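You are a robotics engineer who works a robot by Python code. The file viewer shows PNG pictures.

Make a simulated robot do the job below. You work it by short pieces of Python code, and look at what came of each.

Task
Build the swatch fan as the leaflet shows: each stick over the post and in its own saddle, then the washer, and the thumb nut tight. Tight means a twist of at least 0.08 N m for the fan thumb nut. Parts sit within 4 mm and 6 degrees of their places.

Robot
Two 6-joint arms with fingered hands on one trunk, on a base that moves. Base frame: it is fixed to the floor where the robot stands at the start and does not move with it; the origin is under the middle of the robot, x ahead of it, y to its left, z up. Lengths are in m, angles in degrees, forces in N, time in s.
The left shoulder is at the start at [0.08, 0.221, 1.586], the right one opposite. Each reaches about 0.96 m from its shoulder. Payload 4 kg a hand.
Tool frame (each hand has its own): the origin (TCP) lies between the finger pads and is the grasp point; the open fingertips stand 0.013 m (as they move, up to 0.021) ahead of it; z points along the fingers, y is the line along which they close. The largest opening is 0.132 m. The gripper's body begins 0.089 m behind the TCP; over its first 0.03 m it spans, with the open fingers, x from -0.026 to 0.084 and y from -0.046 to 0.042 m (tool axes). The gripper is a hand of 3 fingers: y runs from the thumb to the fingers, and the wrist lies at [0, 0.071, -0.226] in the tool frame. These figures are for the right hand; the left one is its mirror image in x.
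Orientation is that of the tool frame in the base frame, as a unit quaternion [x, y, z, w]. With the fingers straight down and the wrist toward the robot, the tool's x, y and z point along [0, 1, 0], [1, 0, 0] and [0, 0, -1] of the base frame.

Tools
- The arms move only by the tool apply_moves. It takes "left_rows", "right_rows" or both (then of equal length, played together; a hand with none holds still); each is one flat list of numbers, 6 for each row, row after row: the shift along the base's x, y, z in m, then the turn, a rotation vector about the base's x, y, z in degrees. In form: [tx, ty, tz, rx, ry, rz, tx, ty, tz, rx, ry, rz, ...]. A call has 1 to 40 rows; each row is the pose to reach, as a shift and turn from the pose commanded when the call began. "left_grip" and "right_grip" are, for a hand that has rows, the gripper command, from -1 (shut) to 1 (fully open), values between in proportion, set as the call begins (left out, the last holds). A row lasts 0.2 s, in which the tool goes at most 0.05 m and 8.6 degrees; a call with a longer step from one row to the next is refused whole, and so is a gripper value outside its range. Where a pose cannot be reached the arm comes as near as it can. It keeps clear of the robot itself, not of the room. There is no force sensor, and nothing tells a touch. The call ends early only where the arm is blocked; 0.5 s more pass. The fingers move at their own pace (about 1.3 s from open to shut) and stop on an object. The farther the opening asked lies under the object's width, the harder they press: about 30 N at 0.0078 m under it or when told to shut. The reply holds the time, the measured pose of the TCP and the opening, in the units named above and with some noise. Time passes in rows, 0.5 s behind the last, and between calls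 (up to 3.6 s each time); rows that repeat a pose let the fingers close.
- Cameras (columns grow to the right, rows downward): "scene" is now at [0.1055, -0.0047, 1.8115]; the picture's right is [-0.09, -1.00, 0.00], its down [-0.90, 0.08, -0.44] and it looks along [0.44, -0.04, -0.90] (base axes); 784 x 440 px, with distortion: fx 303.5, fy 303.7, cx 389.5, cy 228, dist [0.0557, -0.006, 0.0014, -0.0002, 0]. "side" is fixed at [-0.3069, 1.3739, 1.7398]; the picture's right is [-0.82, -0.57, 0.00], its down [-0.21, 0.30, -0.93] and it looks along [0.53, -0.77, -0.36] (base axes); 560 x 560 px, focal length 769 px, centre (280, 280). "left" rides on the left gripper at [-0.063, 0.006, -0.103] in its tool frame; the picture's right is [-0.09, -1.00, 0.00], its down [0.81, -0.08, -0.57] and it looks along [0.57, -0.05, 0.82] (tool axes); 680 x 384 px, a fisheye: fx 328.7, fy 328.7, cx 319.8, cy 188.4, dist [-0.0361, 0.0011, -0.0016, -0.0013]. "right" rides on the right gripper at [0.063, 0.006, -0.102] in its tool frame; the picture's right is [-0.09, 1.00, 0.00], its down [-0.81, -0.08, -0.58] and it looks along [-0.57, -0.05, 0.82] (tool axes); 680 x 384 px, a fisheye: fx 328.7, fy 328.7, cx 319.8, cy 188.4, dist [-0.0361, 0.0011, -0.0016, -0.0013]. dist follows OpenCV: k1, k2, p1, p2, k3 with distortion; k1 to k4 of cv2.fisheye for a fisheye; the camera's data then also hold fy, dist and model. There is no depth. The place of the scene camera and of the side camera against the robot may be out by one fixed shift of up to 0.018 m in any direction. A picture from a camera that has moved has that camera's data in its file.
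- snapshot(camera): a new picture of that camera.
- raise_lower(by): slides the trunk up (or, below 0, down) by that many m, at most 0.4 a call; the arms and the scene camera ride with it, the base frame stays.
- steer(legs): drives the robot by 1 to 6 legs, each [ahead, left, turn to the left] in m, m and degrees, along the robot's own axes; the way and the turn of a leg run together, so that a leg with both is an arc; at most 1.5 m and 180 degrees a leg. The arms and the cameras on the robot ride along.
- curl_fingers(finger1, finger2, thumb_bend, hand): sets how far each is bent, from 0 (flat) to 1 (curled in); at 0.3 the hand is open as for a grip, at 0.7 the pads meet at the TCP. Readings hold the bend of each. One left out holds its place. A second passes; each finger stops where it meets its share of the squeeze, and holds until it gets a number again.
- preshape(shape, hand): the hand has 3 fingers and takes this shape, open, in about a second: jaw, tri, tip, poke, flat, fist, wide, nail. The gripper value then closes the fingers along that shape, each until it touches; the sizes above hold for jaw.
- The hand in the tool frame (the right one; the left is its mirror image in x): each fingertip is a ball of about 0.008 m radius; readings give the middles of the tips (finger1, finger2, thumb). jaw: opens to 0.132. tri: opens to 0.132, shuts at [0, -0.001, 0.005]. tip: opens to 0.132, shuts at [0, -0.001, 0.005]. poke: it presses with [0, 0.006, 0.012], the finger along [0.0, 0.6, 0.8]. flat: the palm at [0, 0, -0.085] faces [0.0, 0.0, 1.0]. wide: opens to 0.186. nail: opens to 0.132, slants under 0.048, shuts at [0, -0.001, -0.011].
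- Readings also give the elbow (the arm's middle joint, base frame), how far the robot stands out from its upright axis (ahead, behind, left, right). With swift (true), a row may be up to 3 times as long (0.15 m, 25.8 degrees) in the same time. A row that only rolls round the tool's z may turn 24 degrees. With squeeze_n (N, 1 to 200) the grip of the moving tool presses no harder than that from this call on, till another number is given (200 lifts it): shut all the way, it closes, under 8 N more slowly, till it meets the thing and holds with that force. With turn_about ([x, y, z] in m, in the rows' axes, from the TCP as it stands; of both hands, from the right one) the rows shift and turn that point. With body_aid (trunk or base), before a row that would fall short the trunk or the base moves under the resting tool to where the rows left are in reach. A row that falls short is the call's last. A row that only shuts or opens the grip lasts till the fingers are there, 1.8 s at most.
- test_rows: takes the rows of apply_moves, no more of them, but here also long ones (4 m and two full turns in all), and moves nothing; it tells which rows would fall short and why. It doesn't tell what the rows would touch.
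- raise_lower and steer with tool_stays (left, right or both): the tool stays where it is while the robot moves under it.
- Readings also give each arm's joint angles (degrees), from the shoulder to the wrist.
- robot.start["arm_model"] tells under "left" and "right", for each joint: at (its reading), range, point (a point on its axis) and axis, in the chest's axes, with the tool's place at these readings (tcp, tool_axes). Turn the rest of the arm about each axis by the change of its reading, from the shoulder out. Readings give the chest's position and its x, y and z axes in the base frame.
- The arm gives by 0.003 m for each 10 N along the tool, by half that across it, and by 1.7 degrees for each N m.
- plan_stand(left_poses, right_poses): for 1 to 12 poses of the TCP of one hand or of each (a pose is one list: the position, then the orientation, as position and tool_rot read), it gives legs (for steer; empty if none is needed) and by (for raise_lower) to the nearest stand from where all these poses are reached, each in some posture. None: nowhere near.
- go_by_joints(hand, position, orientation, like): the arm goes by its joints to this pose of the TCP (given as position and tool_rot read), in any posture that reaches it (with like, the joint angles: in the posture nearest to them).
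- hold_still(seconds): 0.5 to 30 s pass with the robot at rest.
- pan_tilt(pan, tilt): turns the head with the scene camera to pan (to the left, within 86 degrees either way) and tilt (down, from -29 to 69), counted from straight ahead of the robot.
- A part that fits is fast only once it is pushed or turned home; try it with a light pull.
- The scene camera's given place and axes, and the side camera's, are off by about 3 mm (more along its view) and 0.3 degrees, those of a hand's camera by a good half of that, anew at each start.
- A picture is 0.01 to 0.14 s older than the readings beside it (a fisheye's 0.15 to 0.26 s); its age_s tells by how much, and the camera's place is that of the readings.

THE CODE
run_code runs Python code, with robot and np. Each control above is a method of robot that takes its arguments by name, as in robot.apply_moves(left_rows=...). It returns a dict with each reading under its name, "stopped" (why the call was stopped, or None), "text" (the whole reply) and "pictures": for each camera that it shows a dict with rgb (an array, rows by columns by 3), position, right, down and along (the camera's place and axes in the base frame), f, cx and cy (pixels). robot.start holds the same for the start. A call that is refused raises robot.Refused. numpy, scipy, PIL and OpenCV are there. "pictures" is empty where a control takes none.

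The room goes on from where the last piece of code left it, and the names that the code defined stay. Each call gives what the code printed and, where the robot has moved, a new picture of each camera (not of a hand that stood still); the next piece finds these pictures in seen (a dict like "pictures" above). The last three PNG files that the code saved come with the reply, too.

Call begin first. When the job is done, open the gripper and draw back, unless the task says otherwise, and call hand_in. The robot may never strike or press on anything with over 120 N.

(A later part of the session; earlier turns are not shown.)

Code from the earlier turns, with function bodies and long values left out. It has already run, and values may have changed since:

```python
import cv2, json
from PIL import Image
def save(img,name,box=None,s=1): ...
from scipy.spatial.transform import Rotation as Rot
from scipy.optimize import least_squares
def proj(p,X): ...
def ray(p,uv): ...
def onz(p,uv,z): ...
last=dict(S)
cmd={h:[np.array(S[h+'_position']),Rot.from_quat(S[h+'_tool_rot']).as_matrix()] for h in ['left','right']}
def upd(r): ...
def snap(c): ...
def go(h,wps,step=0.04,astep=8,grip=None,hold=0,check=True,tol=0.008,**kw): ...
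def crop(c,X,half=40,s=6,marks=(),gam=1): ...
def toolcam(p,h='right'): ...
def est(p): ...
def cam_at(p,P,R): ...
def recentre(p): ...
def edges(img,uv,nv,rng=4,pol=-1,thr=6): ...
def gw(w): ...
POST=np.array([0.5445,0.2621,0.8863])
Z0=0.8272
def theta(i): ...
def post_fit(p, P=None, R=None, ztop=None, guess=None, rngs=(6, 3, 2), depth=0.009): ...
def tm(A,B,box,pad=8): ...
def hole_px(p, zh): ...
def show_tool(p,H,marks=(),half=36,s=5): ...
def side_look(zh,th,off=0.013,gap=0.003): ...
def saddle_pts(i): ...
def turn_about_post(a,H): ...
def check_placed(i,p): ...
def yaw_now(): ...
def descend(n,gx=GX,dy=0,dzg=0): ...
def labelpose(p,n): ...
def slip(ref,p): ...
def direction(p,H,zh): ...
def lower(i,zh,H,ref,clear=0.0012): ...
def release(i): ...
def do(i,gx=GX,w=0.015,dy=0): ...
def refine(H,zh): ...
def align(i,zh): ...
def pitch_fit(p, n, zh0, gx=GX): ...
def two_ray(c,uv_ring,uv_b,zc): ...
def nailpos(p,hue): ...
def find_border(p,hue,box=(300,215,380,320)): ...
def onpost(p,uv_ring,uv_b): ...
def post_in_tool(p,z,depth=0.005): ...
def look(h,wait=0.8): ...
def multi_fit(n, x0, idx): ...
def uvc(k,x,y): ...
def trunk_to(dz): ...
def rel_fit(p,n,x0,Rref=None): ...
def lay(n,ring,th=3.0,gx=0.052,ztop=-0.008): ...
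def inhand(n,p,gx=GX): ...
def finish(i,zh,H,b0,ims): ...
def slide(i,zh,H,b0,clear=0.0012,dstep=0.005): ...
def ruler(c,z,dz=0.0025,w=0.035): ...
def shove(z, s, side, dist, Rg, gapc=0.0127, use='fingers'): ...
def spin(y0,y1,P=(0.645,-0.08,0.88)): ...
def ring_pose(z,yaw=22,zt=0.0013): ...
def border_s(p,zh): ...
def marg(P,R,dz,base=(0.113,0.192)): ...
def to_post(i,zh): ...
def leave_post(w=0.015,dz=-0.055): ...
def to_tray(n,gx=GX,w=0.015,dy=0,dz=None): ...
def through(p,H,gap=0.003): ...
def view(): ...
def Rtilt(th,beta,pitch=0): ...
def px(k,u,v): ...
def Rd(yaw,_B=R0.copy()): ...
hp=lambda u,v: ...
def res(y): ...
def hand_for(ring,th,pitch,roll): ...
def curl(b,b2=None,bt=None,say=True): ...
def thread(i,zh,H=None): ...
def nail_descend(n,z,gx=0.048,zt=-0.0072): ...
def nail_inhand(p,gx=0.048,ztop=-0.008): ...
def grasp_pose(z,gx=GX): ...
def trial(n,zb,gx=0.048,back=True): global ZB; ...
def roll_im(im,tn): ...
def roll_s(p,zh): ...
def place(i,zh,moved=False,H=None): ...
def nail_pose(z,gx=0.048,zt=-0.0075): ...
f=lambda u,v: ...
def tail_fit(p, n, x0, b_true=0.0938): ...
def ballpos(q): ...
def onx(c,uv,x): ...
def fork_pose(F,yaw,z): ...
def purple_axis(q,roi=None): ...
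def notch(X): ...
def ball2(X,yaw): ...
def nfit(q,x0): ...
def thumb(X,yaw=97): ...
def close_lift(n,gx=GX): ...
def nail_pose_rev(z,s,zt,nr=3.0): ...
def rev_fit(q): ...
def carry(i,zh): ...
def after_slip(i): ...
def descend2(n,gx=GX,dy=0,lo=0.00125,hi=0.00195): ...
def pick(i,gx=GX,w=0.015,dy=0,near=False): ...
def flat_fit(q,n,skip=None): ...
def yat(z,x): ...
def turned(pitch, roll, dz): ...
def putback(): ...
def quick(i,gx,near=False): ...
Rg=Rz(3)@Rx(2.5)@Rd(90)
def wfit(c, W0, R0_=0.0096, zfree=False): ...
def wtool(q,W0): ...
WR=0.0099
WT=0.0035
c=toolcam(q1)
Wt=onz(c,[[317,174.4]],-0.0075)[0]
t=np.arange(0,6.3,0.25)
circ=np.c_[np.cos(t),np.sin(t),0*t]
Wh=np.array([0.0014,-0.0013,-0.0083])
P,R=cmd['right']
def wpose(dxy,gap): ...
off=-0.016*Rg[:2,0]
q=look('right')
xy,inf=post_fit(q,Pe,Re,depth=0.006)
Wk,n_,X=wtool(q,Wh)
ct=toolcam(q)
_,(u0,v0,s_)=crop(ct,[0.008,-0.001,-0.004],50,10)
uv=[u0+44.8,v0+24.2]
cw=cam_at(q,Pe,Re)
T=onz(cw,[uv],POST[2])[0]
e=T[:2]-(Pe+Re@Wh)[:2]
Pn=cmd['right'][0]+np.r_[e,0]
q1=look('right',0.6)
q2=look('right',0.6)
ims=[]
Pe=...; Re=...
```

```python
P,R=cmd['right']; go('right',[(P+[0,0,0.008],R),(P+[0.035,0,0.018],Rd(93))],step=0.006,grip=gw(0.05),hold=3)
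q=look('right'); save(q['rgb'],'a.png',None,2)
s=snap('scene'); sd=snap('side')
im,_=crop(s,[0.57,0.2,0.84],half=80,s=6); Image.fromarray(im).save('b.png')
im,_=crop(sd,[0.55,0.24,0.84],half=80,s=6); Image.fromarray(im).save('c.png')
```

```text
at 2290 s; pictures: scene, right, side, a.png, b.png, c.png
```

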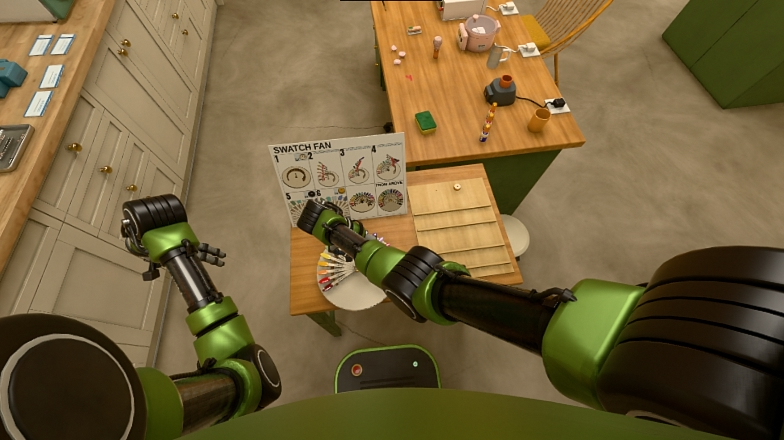

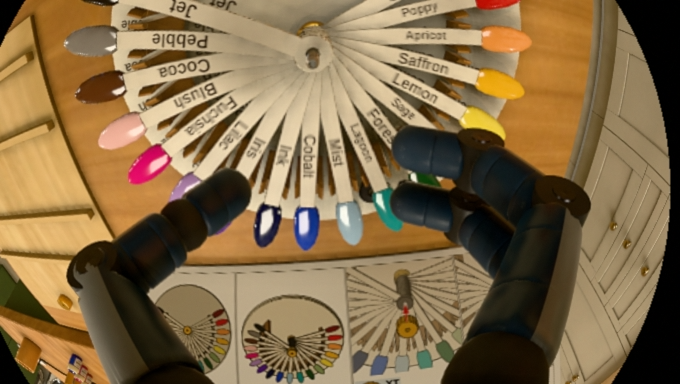

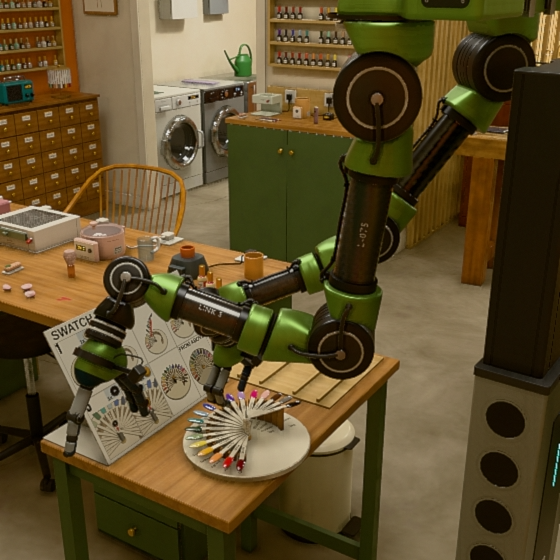

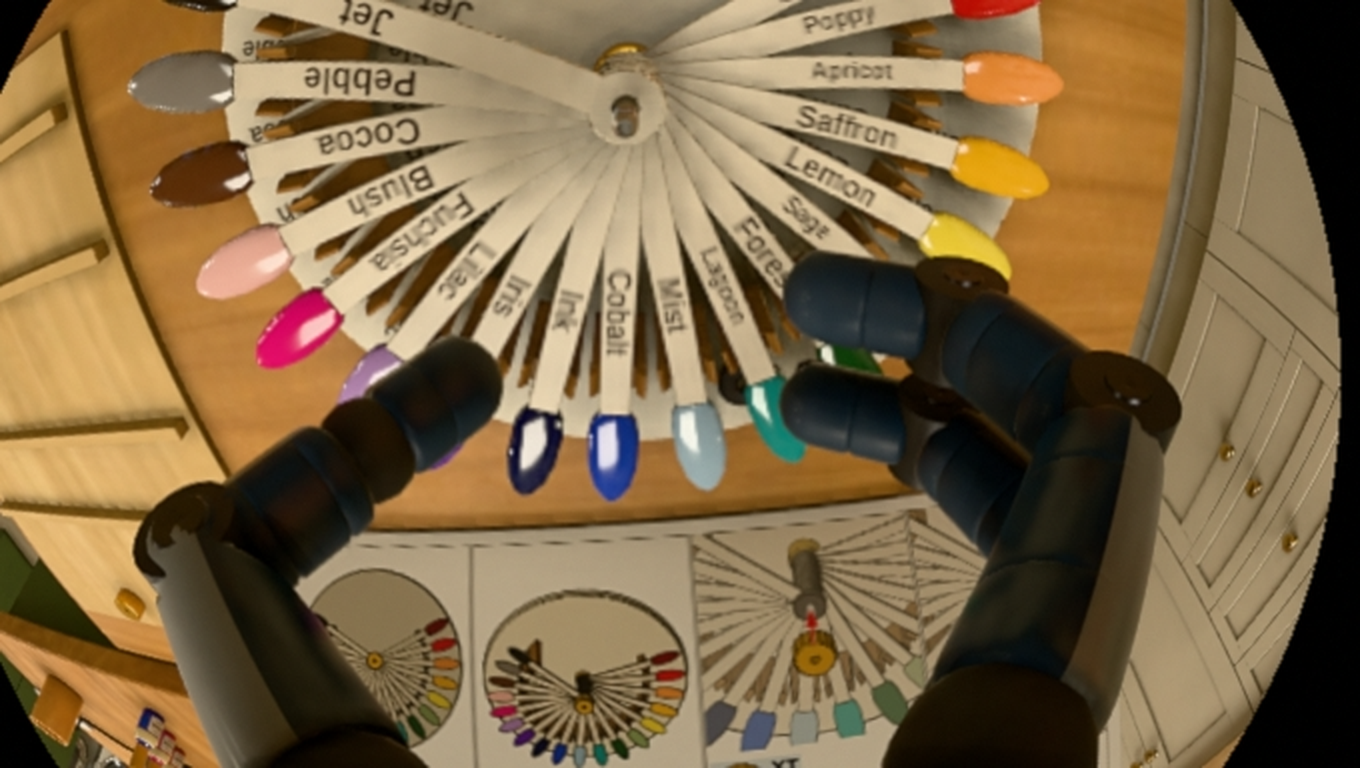

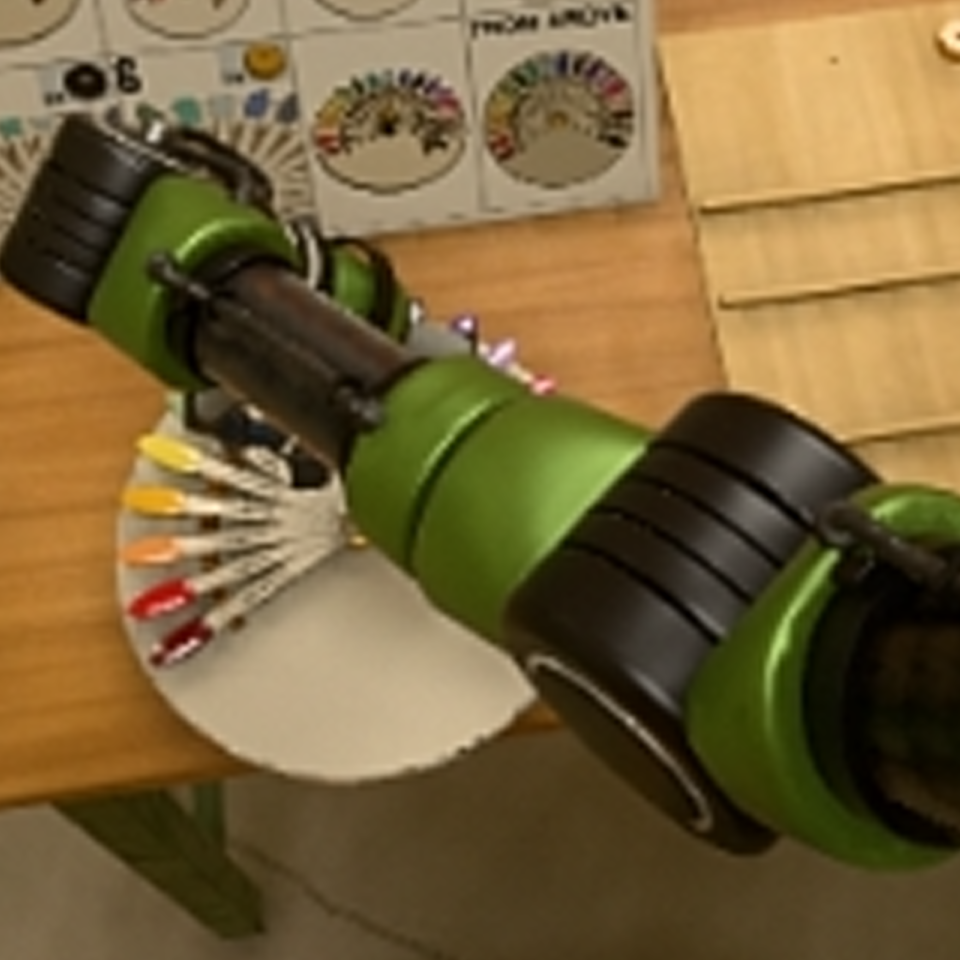

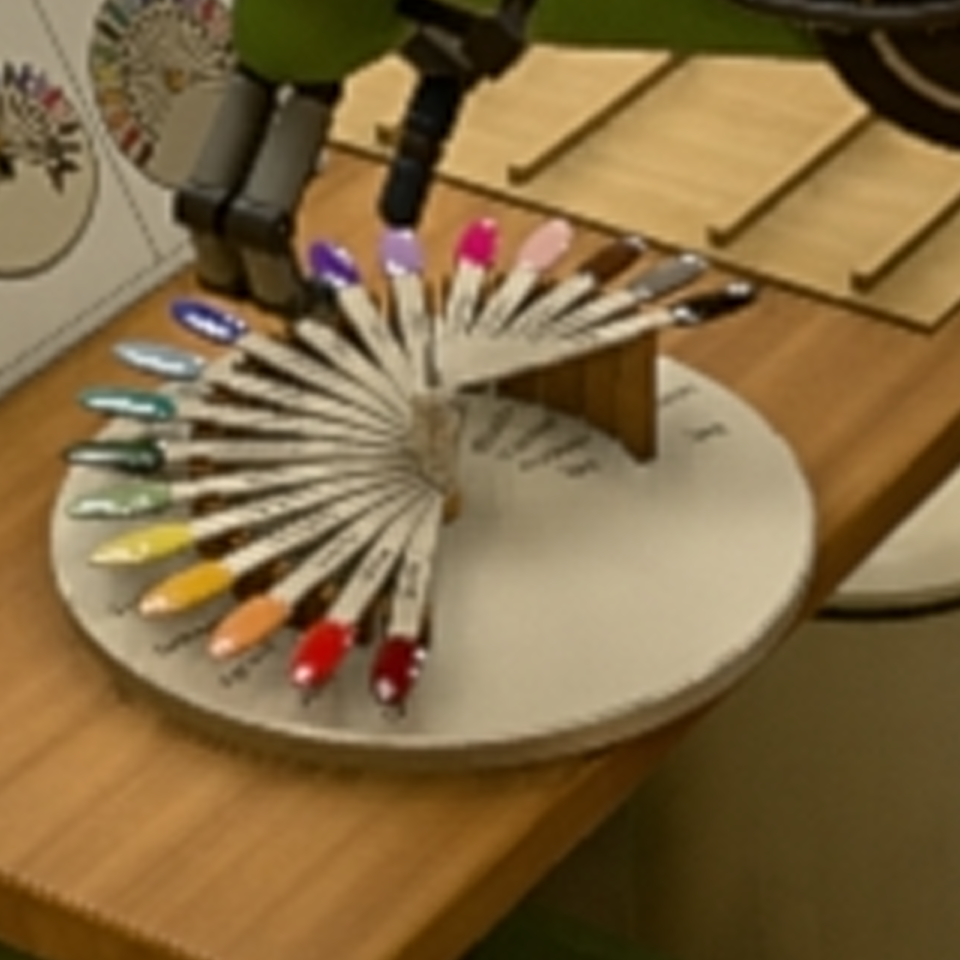

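```python
c0=cam_at(q,*est(q)); Wg=onz(c0,[[368,192]],0.821)[0]; print(Wg*1000,np.linalg.norm(Wg[:2]-POST[:2]),np.degrees(np.arctan2(*(Wg[:2]-POST[:2])[::-1])))
trunk_to(-0.05)
print([round(float(marg(Pk,Rk,-0.05))) for Pk,Rk in (([0.66,0.29,0.895],Rd(110)),([0.69,0.31,0.89],Rd(110)))])
go('right',[([0.64,0.28,0.90],Rd(105))],step=0.02); V=[]; q1=view()
go('right',[([0.685,0.30,0.885],Rd(110))],step=0.02); q2=view()
save(np.hstack([crop(c,Wg,70,6,gam=0.7)[0] for c in V]),'a.png'); print([crop(c,Wg,70,6)[1] for c in V])
```

```text
[651.7893 292.7843 821.    ] 0.11159087582832454 15.960298619373793
trunk -0.05 [-0.7 -1.6  0.9]
[-50, -53]
post [542.1 259.7] 0 [0.6412 0.2811 0.8998]
Traceback (most recent call last):
  File "code295", line 5, in <module>
    go('right',[([0.685,0.30,0.885],Rd(110))],step=0.02); q2=view()
    ~~^^^^^^^^^^^^^^^^^^^^^^^^^^^^^^^^^^^^^^^^^^^^^^^^^^
  File "code20", line 9, in go
    if 'every row is in reach' not in t: raise Short(t)
                                         ^^^^^^^^^^^^^^
Short: right hand would fall short: row 2, 3 (row 2: the arm is stretched; short by 0.012 m and 1.0 degrees; the last pose is in reach with the trunk moved by -0.05 m; with body_aid the robot looks for a place from which the rows are in reach)
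right fingertips at the last pose, as now bent (base frame): [[0.663, 0.328, 0.895], [0.685, 0.336, 0.894], [0.697, 0.269, 0.896]]
at 2296 s; pictures: scene, right, left, side
```

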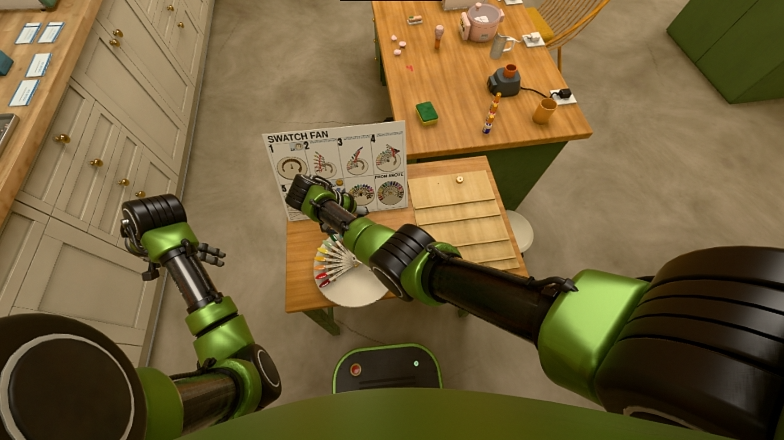

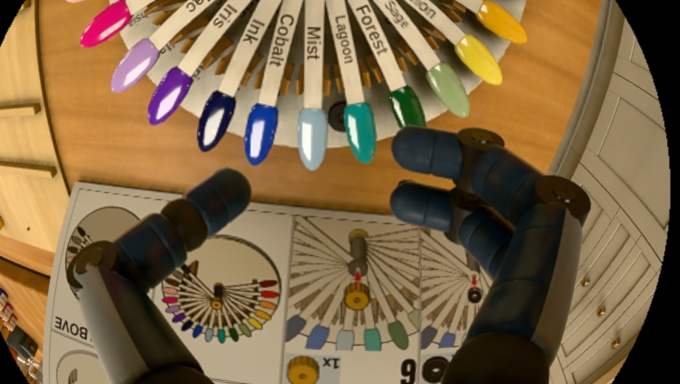

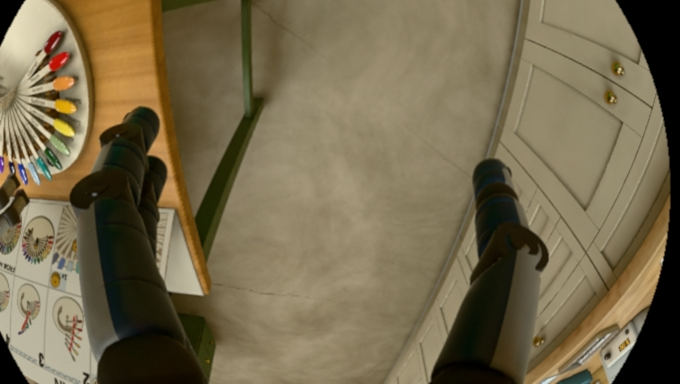

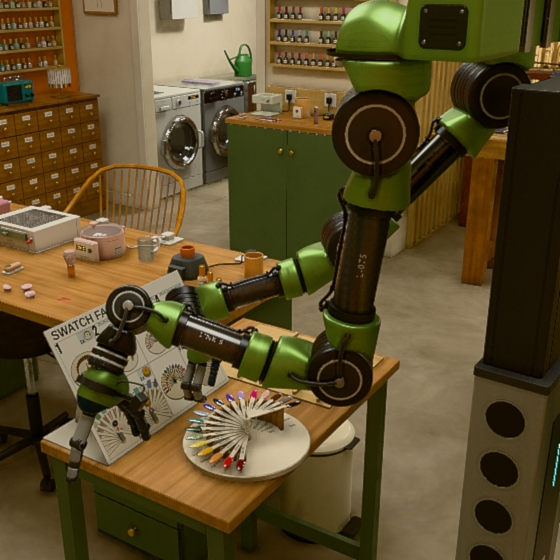

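```python
c=V[0]; im,(u0,v0,s_)=crop(c,Wg,50,9,gam=0.7); Image.fromarray(im).save('a.png'); print(u0,v0,s_)
X=onz(c,[[342,115],[329,115],[342,101],[342,131]],0.8215); print(X*1000)
print(onz(c,[[75,183],[250,197],[420,218]],0.806)*1000)
print([(round(theta(i),1),round(Z0+0.0024*i,4)) for i in range(4,14)])
```

```text
286 66 9
[[650.1156 296.0439 821.5   ]
 [651.5089 288.2945 821.5   ]
 [641.1713 294.2482 821.5   ]
 [660.7052 298.193  821.5   ]]
[[749.0736  66.6447 806.    ]
 [733.6671 242.0808 806.    ]
 [732.2099 380.8728 806.    ]]
[(64.9, 0.8368), (50.9, 0.8392), (36.9, 0.8416), (22.9, 0.844), (8.9, 0.8464), (-5.1, 0.8488), (-19.1, 0.8512), (-33.1, 0.8536), (-47.1, 0.856), (-61.1, 0.8584)]
at 2296 s; pictures: a.png
```

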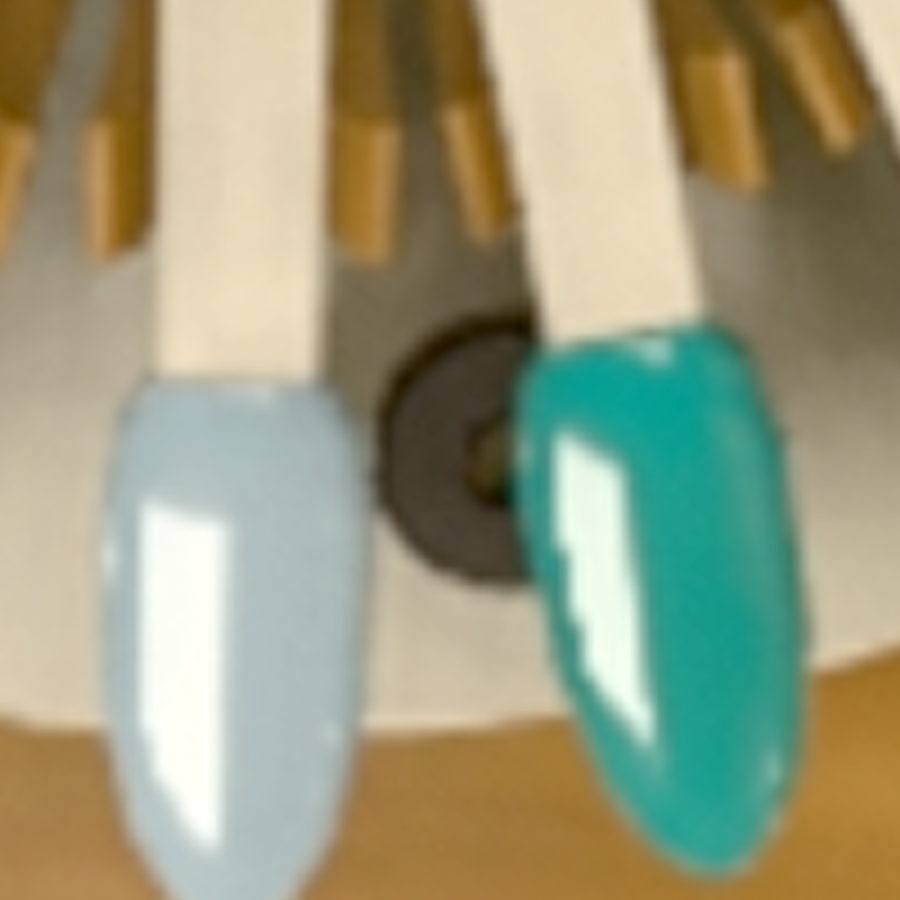

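```python
WS=np.array([0.6512,0.2965,0.8215])
go('right',[([0.63,0.28,0.915],Rd(105))],step=0.02)
upd(robot.preshape(shape='poke',hand='right')); qa=look('right'); print(last['right_fingertips'],last['right_bend'])
sd=snap('side'); ia,_=crop(sd,cmd['right'][0]+[0,0,0.04],half=45,s=8,gam=0.7)
curl(1.0,1.0,0.75); qb=look('right'); print(last['right_bend'])
sd=snap('side'); ib,_=crop(sd,cmd['right'][0]+[0,0,0.04],half=45,s=8,gam=0.7)
save(np.vstack([qa['rgb'],qb['rgb']]),'a.png',None,1.6); save(np.hstack([ia,ib]),'b.png')
```

```text
[[0.0119, 0.0147, -0.0233], [-0.0127, 0.0149, -0.0219], [-0.0003, 0.0271, -0.015]] [0.75, 0.75, 0.76]
  curl 1.0 0.004 [[12.1, 11.2, -20.3], [-11.8, 10.8, -19.6], [-1.2, 23.7, -13.6]]
[0.76, 0.76, 0.78]
at 2301 s; pictures: scene, right, side, a.png, b.png
```

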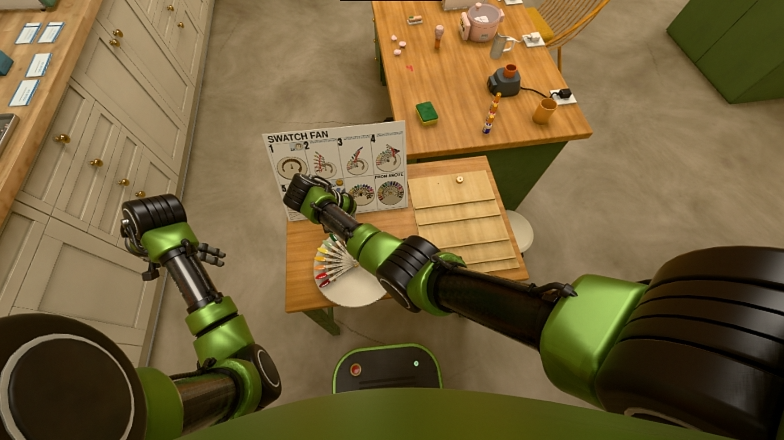

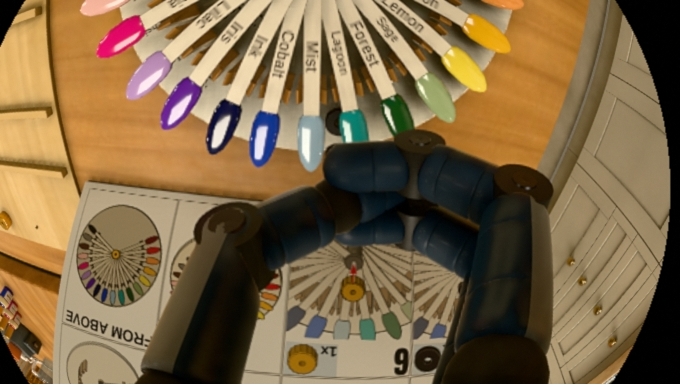

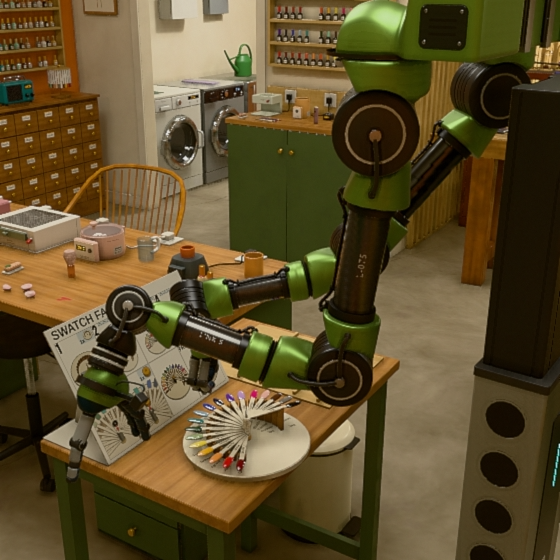

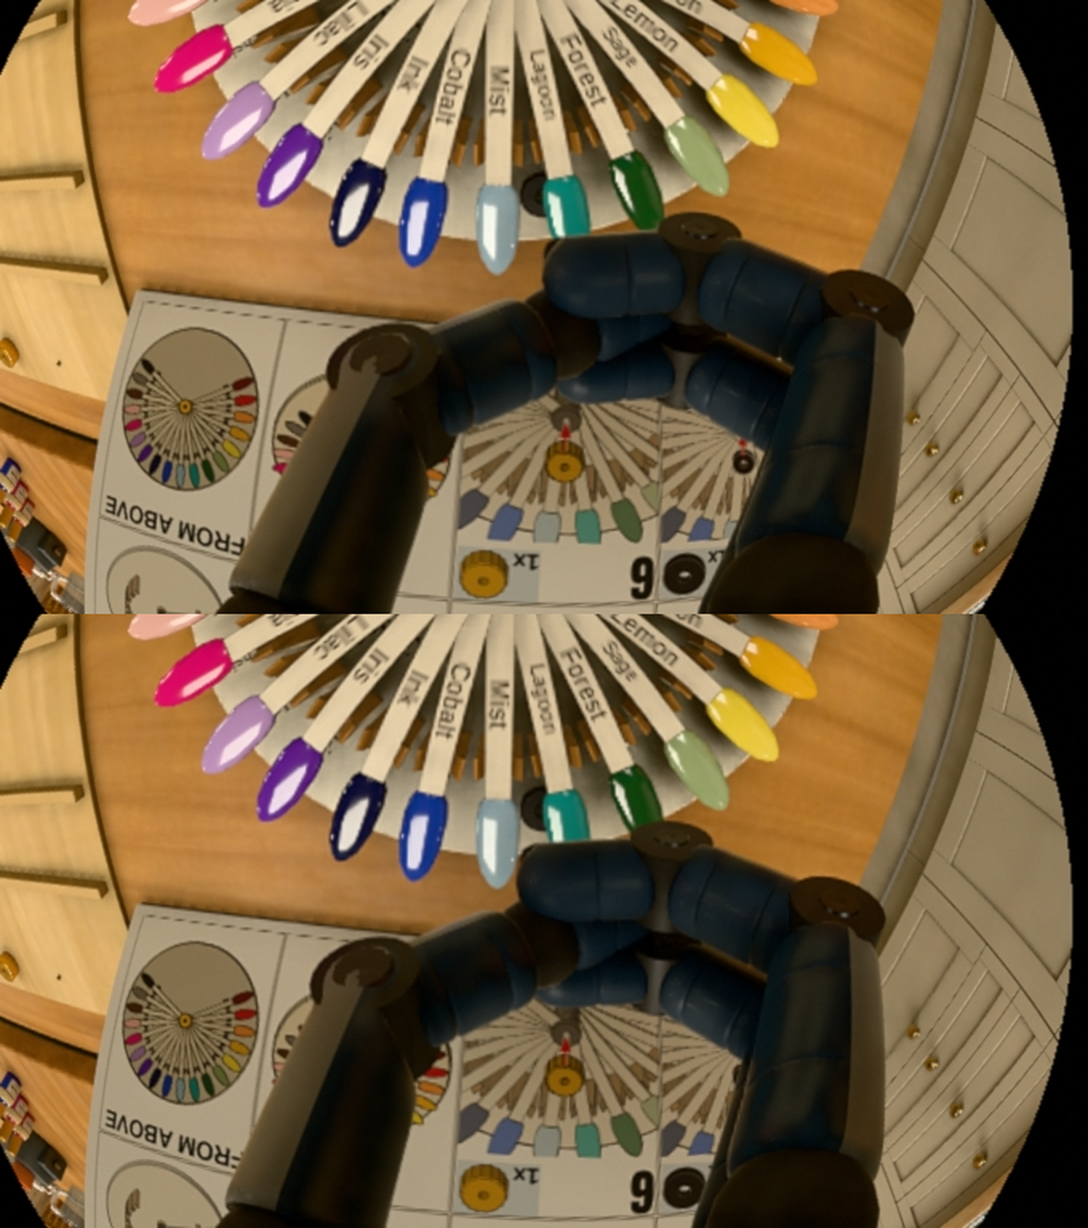

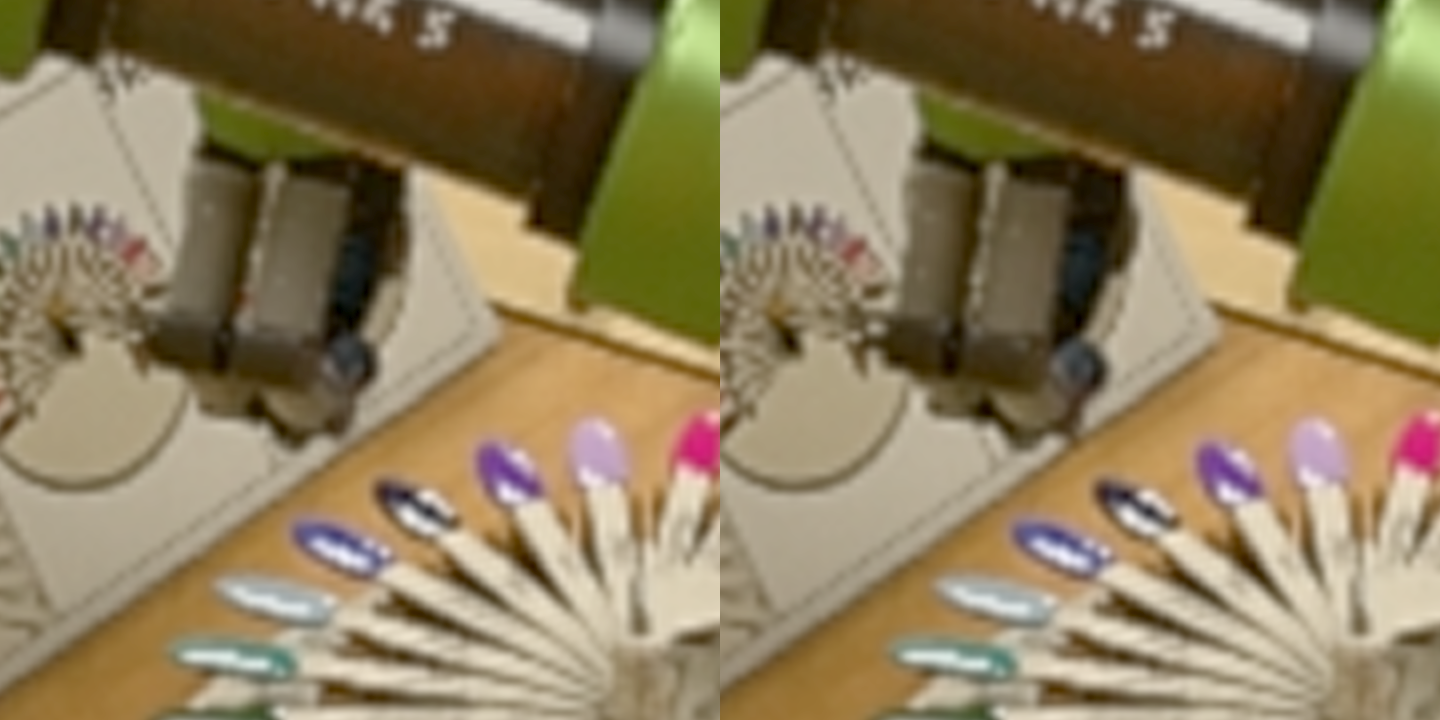

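```python
r=robot.preshape(shape='tip',hand='right')
print(r['text'][:1500])
```

```text
time_s: 2301.9
left_position: [0.5213, 0.6605, 1.0091]
left_tool_rot: [1.0, -0.001, 0.001, -0.001]
left_gripper_width: 0.1316
left_shape: jaw
left_bend: [0.3, 0.3, 0.29]
left_fingertips: [[-0.0117, 0.0735, 0.005], [0.0121, 0.0745, 0.0052], [0.0, -0.0755, 0.0044]]
left_joint angles: [27.9, -0.2, 0.0, 109.4, -34.6, -87.9, -123.4]
left_elbow: [0.2223, 0.4282, 1.1608]
right_position: [0.6308, 0.2805, 0.9147]
right_tool_rot: [-0.132, 0.991, -0.001, 0.0]
right_gripper_width: 0.1298
right_shape: tip
right_bend: [0.34, 0.34, 0.3]
right_fingertips: [[0.0114, 0.0663, 0.0061], [-0.0122, 0.0672, 0.0063], [0.0, -0.0714, 0.0059]]
right_joint angles: [-41.9, 32.4, 0.0, 47.5, -35.7, -98.7, -62.7]
right_elbow: [0.3628, 0.1273, 1.2411]
trunk travel left (down, up): [-0.788, 0.052]
robot x, y, heading: [0.1101, 0.1915, -0.1]
stands out: [0.57, 0.29, 0.555, 0.32]
chest position: [0.1137, 0.1941, 1.535]
chest axes: [[1.0, 0.0015, -0.0022], [-0.0015, 1.0, -0.0013], [0.0022, 0.0013, 1.0]]
head pan, tilt: [-5.0, 63.8]
at 2302 s; pictures: scene, right, side
```

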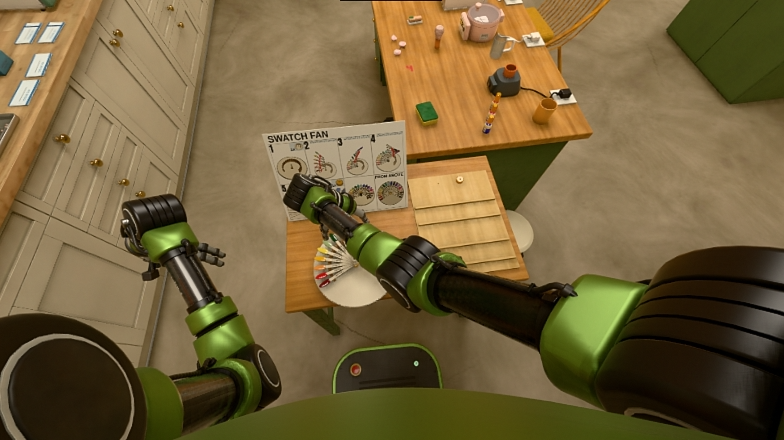

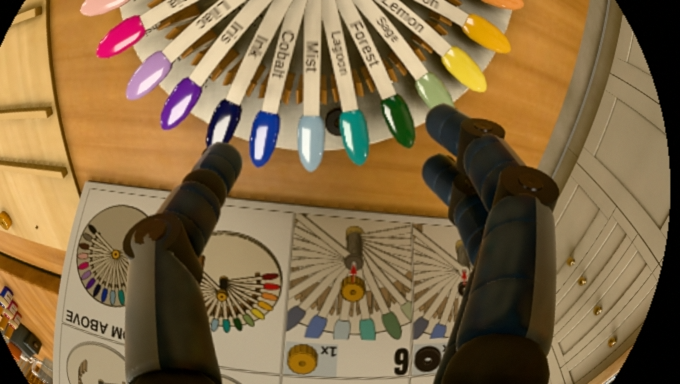

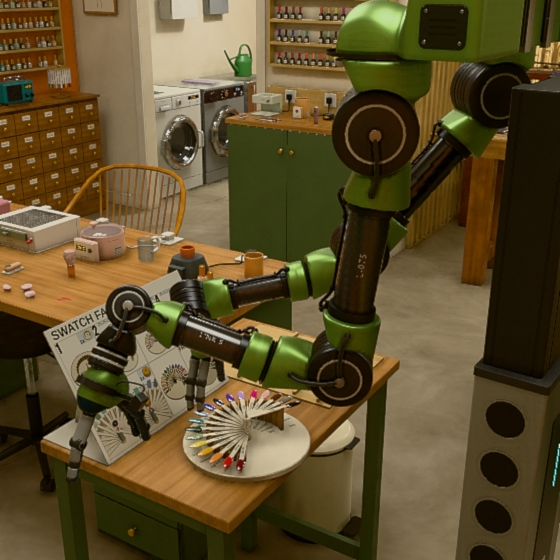

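```python
print(cmd['right'][0])
go('right',[(np.array([0.60,0.28,0.97]),Rd(105))])
upd(robot.preshape(shape='jaw',hand='right'))
ims=[]
for bt in (0.3,0.45,0.6):
    curl(0.0,0.0,bt); upd(robot.hold_still(seconds=0.6))
    print(last['right_bend'],last['right_fingertips'])
    p=snap('right'); tc=toolcam(p)
    im=cv2.resize(p['rgb'],None,fx=2,fy=2,interpolation=cv2.INTER_CUBIC); im=(255*(im/255.)**0.6).astype(np.uint8)
    for y in range(-100,11,10):
        for z in range(-90,21,10):
            q=proj(tc,np.array([[0,y/1000,z/1000]]))[0]
            cv2.circle(im,(int(q[0]*2),int(q[1]*2)),2,(255,0,0) if (y%50==0 or z%50==0) else (0,255,255),-1)
    q=proj(tc,np.array([last['right_fingertips'][2]]))[0]; cv2.circle(im,(int(q[0]*2),int(q[1]*2)),5,(0,255,0),1)
    ims.append(im[200:768,160:760])
from PIL import Image
Image.fromarray(np.hstack(ims)).save('th.png')
```

```text
[0.63  0.28  0.915]
  curl 0.0 0.1537 [[12.2, 93.7, -4.0], [-11.3, 91.5, -2.6], [-0.3, -75.5, 3.8]]
[0.1, 0.08, 0.25] [[0.0122, 0.0937, -0.004], [-0.012, 0.0951, -0.0064], [-0.0003, -0.0755, 0.0038]]
  curl 0.0 0.1598 [[12.2, 93.7, -4.0], [-12.2, 99.5, -9.7], [-0.1, -80.9, 1.1]]
[0.1, 0.01, 0.31] [[0.0122, 0.0937, -0.004], [-0.012, 0.1024, -0.0125], [-0.0001, -0.0771, 0.0016]]
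  curl 0.0 0.1299 [[12.2, 93.7, -4.0], [-12.0, 102.4, -12.5], [-0.1, -50.6, 8.8]]
[0.1, 0.01, 0.38] [[0.0122, 0.0937, -0.004], [-0.012, 0.1024, -0.0125], [0.0002, -0.0389, 0.0096]]
at 2310 s; pictures: scene, right, side, th.png
```

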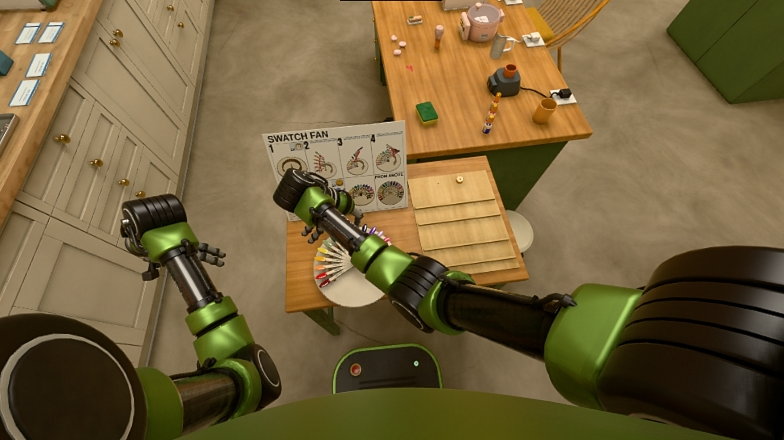

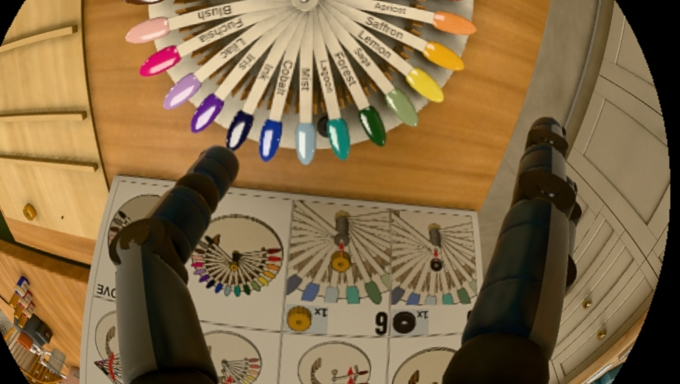

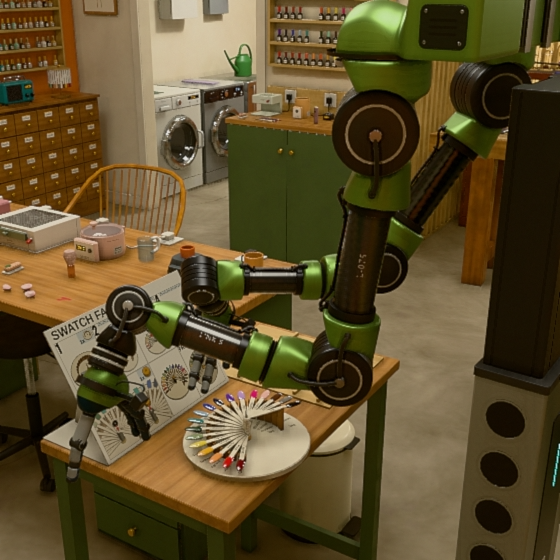

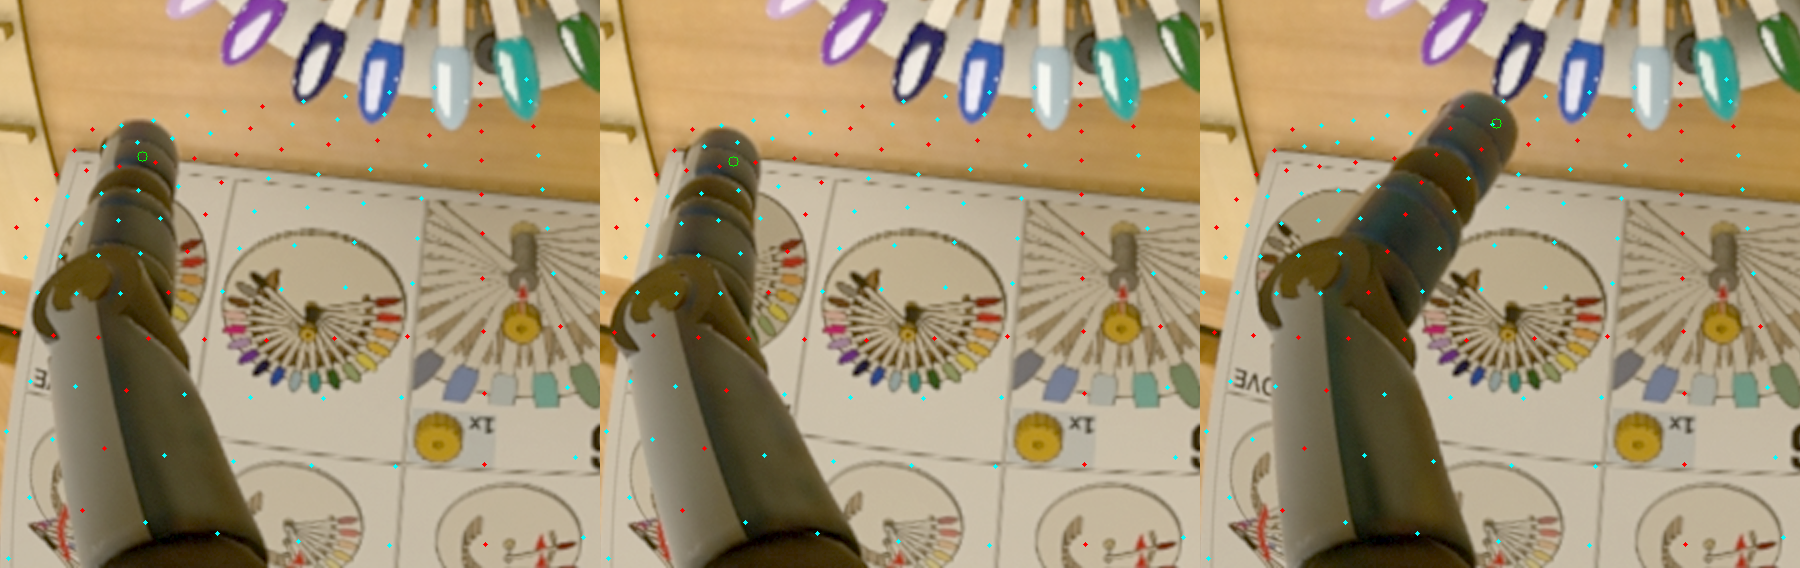

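```python
go('right',[(np.array([0.60,0.28,0.971]),Rd(105))],squeeze_n=30,grip=1)
upd(robot.hold_still(seconds=1.0)); print(last['right_bend'],last['right_fingertips'])
def thumbpic():
    p=snap('right'); tc=toolcam(p)
    im=cv2.resize(p['rgb'],None,fx=2,fy=2,interpolation=cv2.INTER_CUBIC); im=(255*(im/255.)**0.6).astype(np.uint8)
    for y in range(-100,11,10):
        for z in range(-90,21,10):
            q=proj(tc,np.array([[0,y/1000,z/1000]]))[0]
            cv2.circle(im,(int(q[0]*2),int(q[1]*2)),2,(255,0,0) if (y%50==0 or z%50==0) else (0,255,255),-1)
    q=proj(tc,np.array([last['right_fingertips'][2]]))[0]; cv2.circle(im,(int(q[0]*2),int(q[1]*2)),5,(0,255,0),1)
    return im[200:768,160:760],tc
ims=[]
for bt in (0.3,0.42,0.55):
    curl(0.0,0.0,bt); upd(robot.hold_still(seconds=1.2))
    print(last['right_bend'],last['right_fingertips'])
    im,tc=thumbpic(); ims.append(im)
Image.fromarray(np.hstack(ims)).save('th.png')
```

```text
[0.3, 0.3, 0.28] [[0.0121, 0.074, 0.0045], [-0.0128, 0.0738, 0.0046], [0.0003, -0.0736, 0.0055]]
  curl 0.0 0.1638 [[12.0, 103.7, -13.3], [-12.4, 103.5, -12.5], [0.3, -73.6, 5.5]]
[0.0, 0.0, 0.28] [[0.0122, 0.1037, -0.0123], [-0.0123, 0.1044, -0.0149], [0.0003, -0.0736, 0.0055]]
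  curl 0.0 0.1456 [[12.2, 103.7, -12.3], [-12.3, 104.4, -14.9], [-0.5, -55.8, 3.7]]
[0.0, 0.0, 0.42] [[0.0122, 0.1037, -0.0123], [-0.0123, 0.1044, -0.0149], [0.0004, -0.0548, 0.0039]]
  curl 0.0 0.1245 [[12.2, 103.7, -12.3], [-12.3, 104.4, -14.9], [-0.7, -34.0, 3.8]]
[0.0, 0.0, 0.55] [[0.0122, 0.1037, -0.0123], [-0.0123, 0.1044, -0.0149], [-0.0007, -0.034, 0.0038]]
at 2318 s; pictures: scene, right, side, th.png
```

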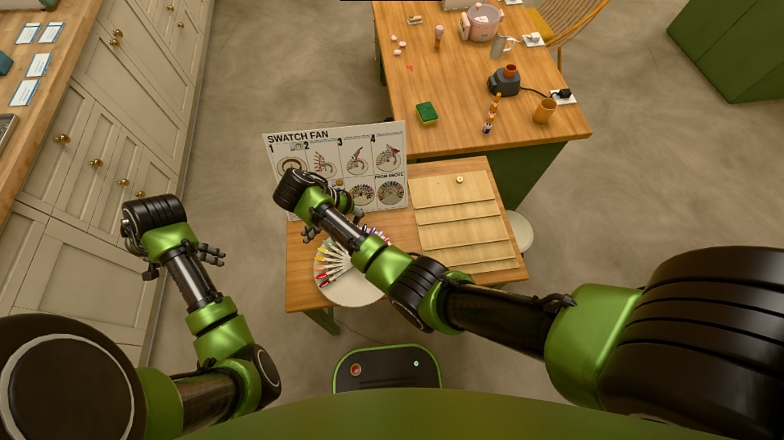

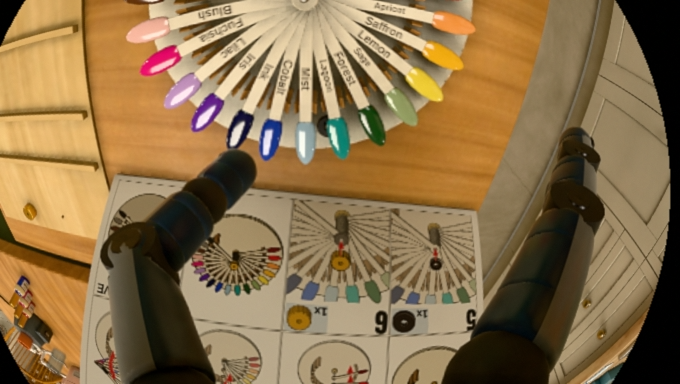

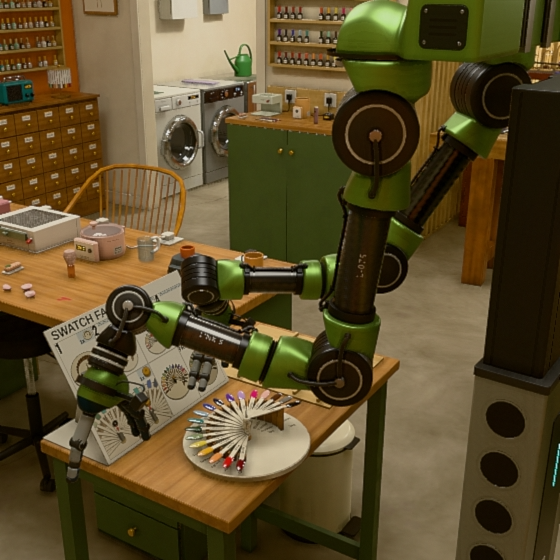

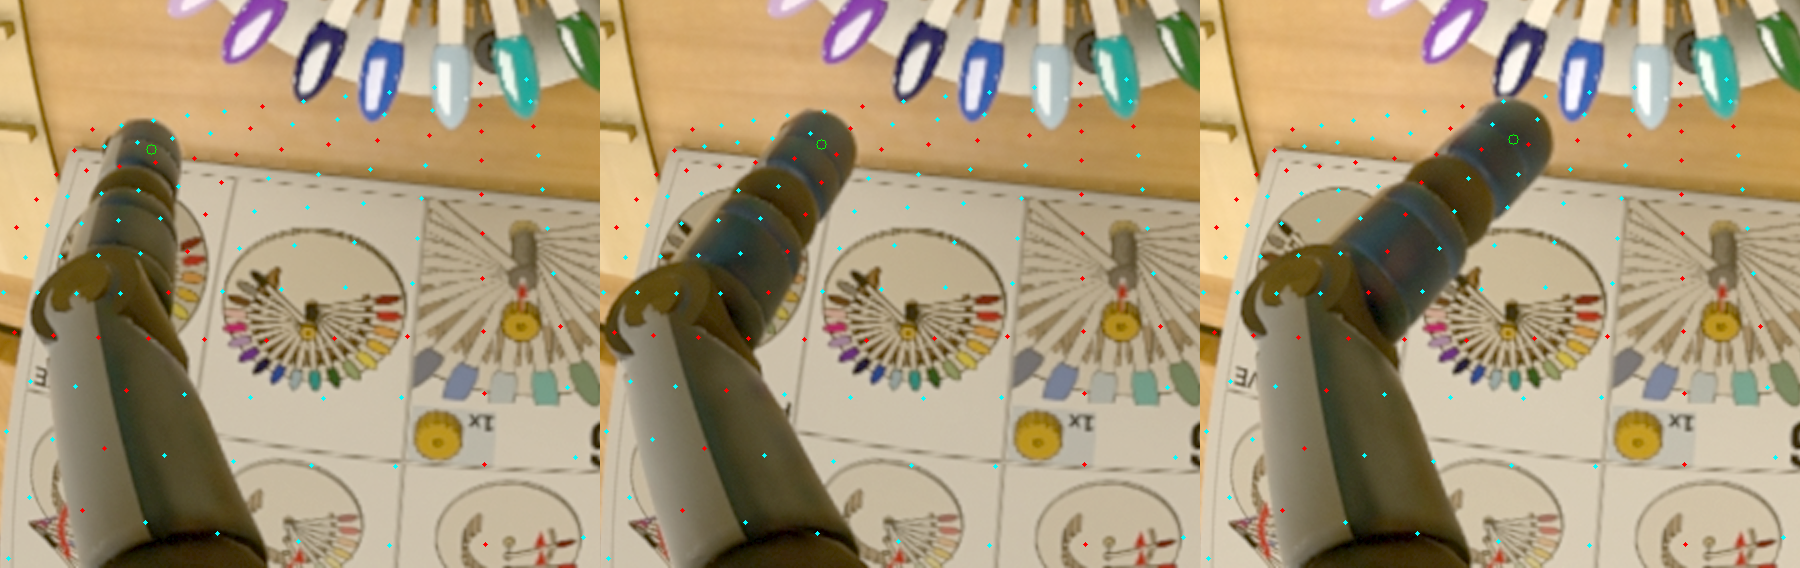

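```python
def onx(tc,uv,x=0):
    d=ray(tc,np.array(uv,float)); d=np.array(d).reshape(3); o=tc['position']; return o+d*(x-o[0])/d[0]
for name,pts in {0.3:[(143,153),(133,205),(105,300)],0.42:[(216,148),(177,205),(85,300)],0.55:[(313,140),(250,195),(130,290)]}.items():
    Q=np.array([onx(tc,((u+160)/2,(v+200)/2)) for u,v in pts])*1000
    print(name,Q.round(1).tolist(),[round(np.degrees(np.arctan2(Q[i,1]-Q[i+1,1],Q[i,2]-Q[i+1,2])),1) for i in (0,1)])
TH=15.9
ur=np.array([np.cos(np.radians(TH)),np.sin(np.radians(TH)),0]); ut=np.array([-ur[1],ur[0],0])
def Rth(tilt,psi=None):
    psi=TH+180 if psi is None else psi
    return Rot.from_rotvec(ut*np.radians(tilt)).as_matrix()@Rd(psi)
for tilt in (15,20,25):
  R=Rth(tilt); print(tilt,'tool z',R[:,2].round(2))
  for tip in ([0,-0.055,0.004],[0,-0.034,0.004]):
    for r in (0.112,0.16):
        X=np.array([*POST[:2],0.829])+ur*r; P=X-R@np.array(tip)
        F=P+R@np.array([0,0.104,-0.013]); W=P+R@np.array([0,0.071,-0.226])
        print('  ',tip[1],r,P.round(3),'fing r',round((F-POST)@ur,3),'z',F[2].round(3),'wrist',W.round(3),[round(marg(P,R,dz),0) for dz in (0,-0.05,-0.1,-0.15)])
```

```text
0.3 [[0.0, -75.8, 4.8], [0.0, -68.9, -15.1], [0.0, -62.5, -41.6]] [-19.4, -13.4]
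0.42 [[0.0, -56.1, 3.4], [0.0, -57.7, -16.2], [0.0, -67.1, -41.7]] [4.9, 20.2]
0.55 [[0.0, -33.8, 2.5], [0.0, -42.4, -14.9], [0.0, -58.2, -39.3]] [26.5, 32.9]
15 tool z [-0.25 -0.07 -0.97]
   -0.055 0.112 [0.602 0.279 0.847] fing r -0.037 z 0.887 wrist [0.592 0.276 1.084] [23.0, 18.0, 16.0, 14.0]
   -0.055 0.16 [0.648 0.292 0.847] fing r 0.011 z 0.887 wrist [0.639 0.289 1.084] [-53.0, 19.0, 15.0, 13.0]
   -0.034 0.112 [0.622 0.284 0.842] fing r -0.017 z 0.881 wrist [0.612 0.281 1.078] [-51.0, 18.0, 16.0, 14.0]
   -0.034 0.16 [0.668 0.297 0.842] fing r 0.031 z 0.881 wrist [0.658 0.294 1.078] [-54.0, -51.0, 15.0, 13.0]
20 tool z [-0.33 -0.09 -0.94]
   -0.055 0.112 [0.604 0.279 0.852] fing r -0.032 z 0.899 wrist [0.614 0.282 1.088] [-50.0, 16.0, 14.0, 13.0]
   -0.055 0.16 [0.65  0.292 0.852] fing r 0.016 z 0.899 wrist [0.66  0.295 1.088] [-54.0, -51.0, 14.0, 12.0]
   -0.034 0.112 [0.623 0.284 0.844] fing r -0.012 z 0.892 wrist [0.633 0.287 1.081] [-52.0, 16.0, 14.0, 13.0]
   -0.034 0.16 [0.669 0.298 0.844] fing r 0.036 z 0.892 wrist [0.679 0.3   1.081] [-56.0, -53.0, 14.0, 12.0]
25 tool z [-0.41 -0.12 -0.91]
   -0.055 0.112 [0.606 0.28  0.856] fing r -0.025 z 0.912 wrist [0.636 0.288 1.091] [-52.0, 14.0, 13.0, 12.0]
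   -0.055 0.16 [0.652 0.293 0.856] fing r 0.023 z 0.912 wrist [0.682 0.301 1.091] [-55.0, -52.0, 12.0, 11.0]
   -0.034 0.112 [0.624 0.285 0.847] fing r -0.006 z 0.903 wrist [0.654 0.293 1.082] [-54.0, -51.0, 13.0, 12.0]
   -0.034 0.16 [0.67  0.298 0.847] fing r 0.042 z 0.903 wrist [0.7   0.306 1.082] [-57.0, -54.0, -51.0, 11.0]
at 2318 s; pictures: none, as the robot has not moved
```

```python
curl(0.0,0.0,0.42)
trunk_to(-0.12)
R=Rth(25)
tt=np.array([0,-0.0553,0.0037])
def tpose(r,z,lat=0,R=None):
    R=Rth(25) if R is None else R
    X=np.array([*POST[:2],z])+ur*r+ut*lat; return X-R@tt,R
P,R=tpose(0.140,0.90)
go('right',[(np.array([0.60,0.28,0.97]),Rd(150)),(np.array([0.61,0.28,0.96]),Rd(195.9)),(P,R)])
p=look('right'); Pe,Re=est(p); print(Pe-P,last['right_fingertips'],last['right_joint angles'])
c=cam_at(p,Pe,Re)
im,_=crop(c,WS,70,6,marks=[(WS+0.0099*np.array([[np.cos(a),np.sin(a),0] for a in np.linspace(0,6.28,30)]),(255,0,0))],gam=0.7); save(im,'a.png') if False else Image.fromarray(im).save('a.png')
```

```text
curl 0.0 0.145 [[12.2, 103.7, -12.3], [-12.3, 104.4, -14.9], [-0.4, -55.1, 3.7]]
trunk -0.081 [0.8 0.9 0.8]
[-0.0003 -0.0005 -0.0003] [[0.0122, 0.1037, -0.0123], [-0.0123, 0.1044, -0.0149], [-0.0004, -0.0551, 0.0037]] [-34.3, 31.6, 0.0, 57.3, -4.4, -74.5, -160.6]
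at 2326 s; pictures: scene, right, left, side, a.png
```

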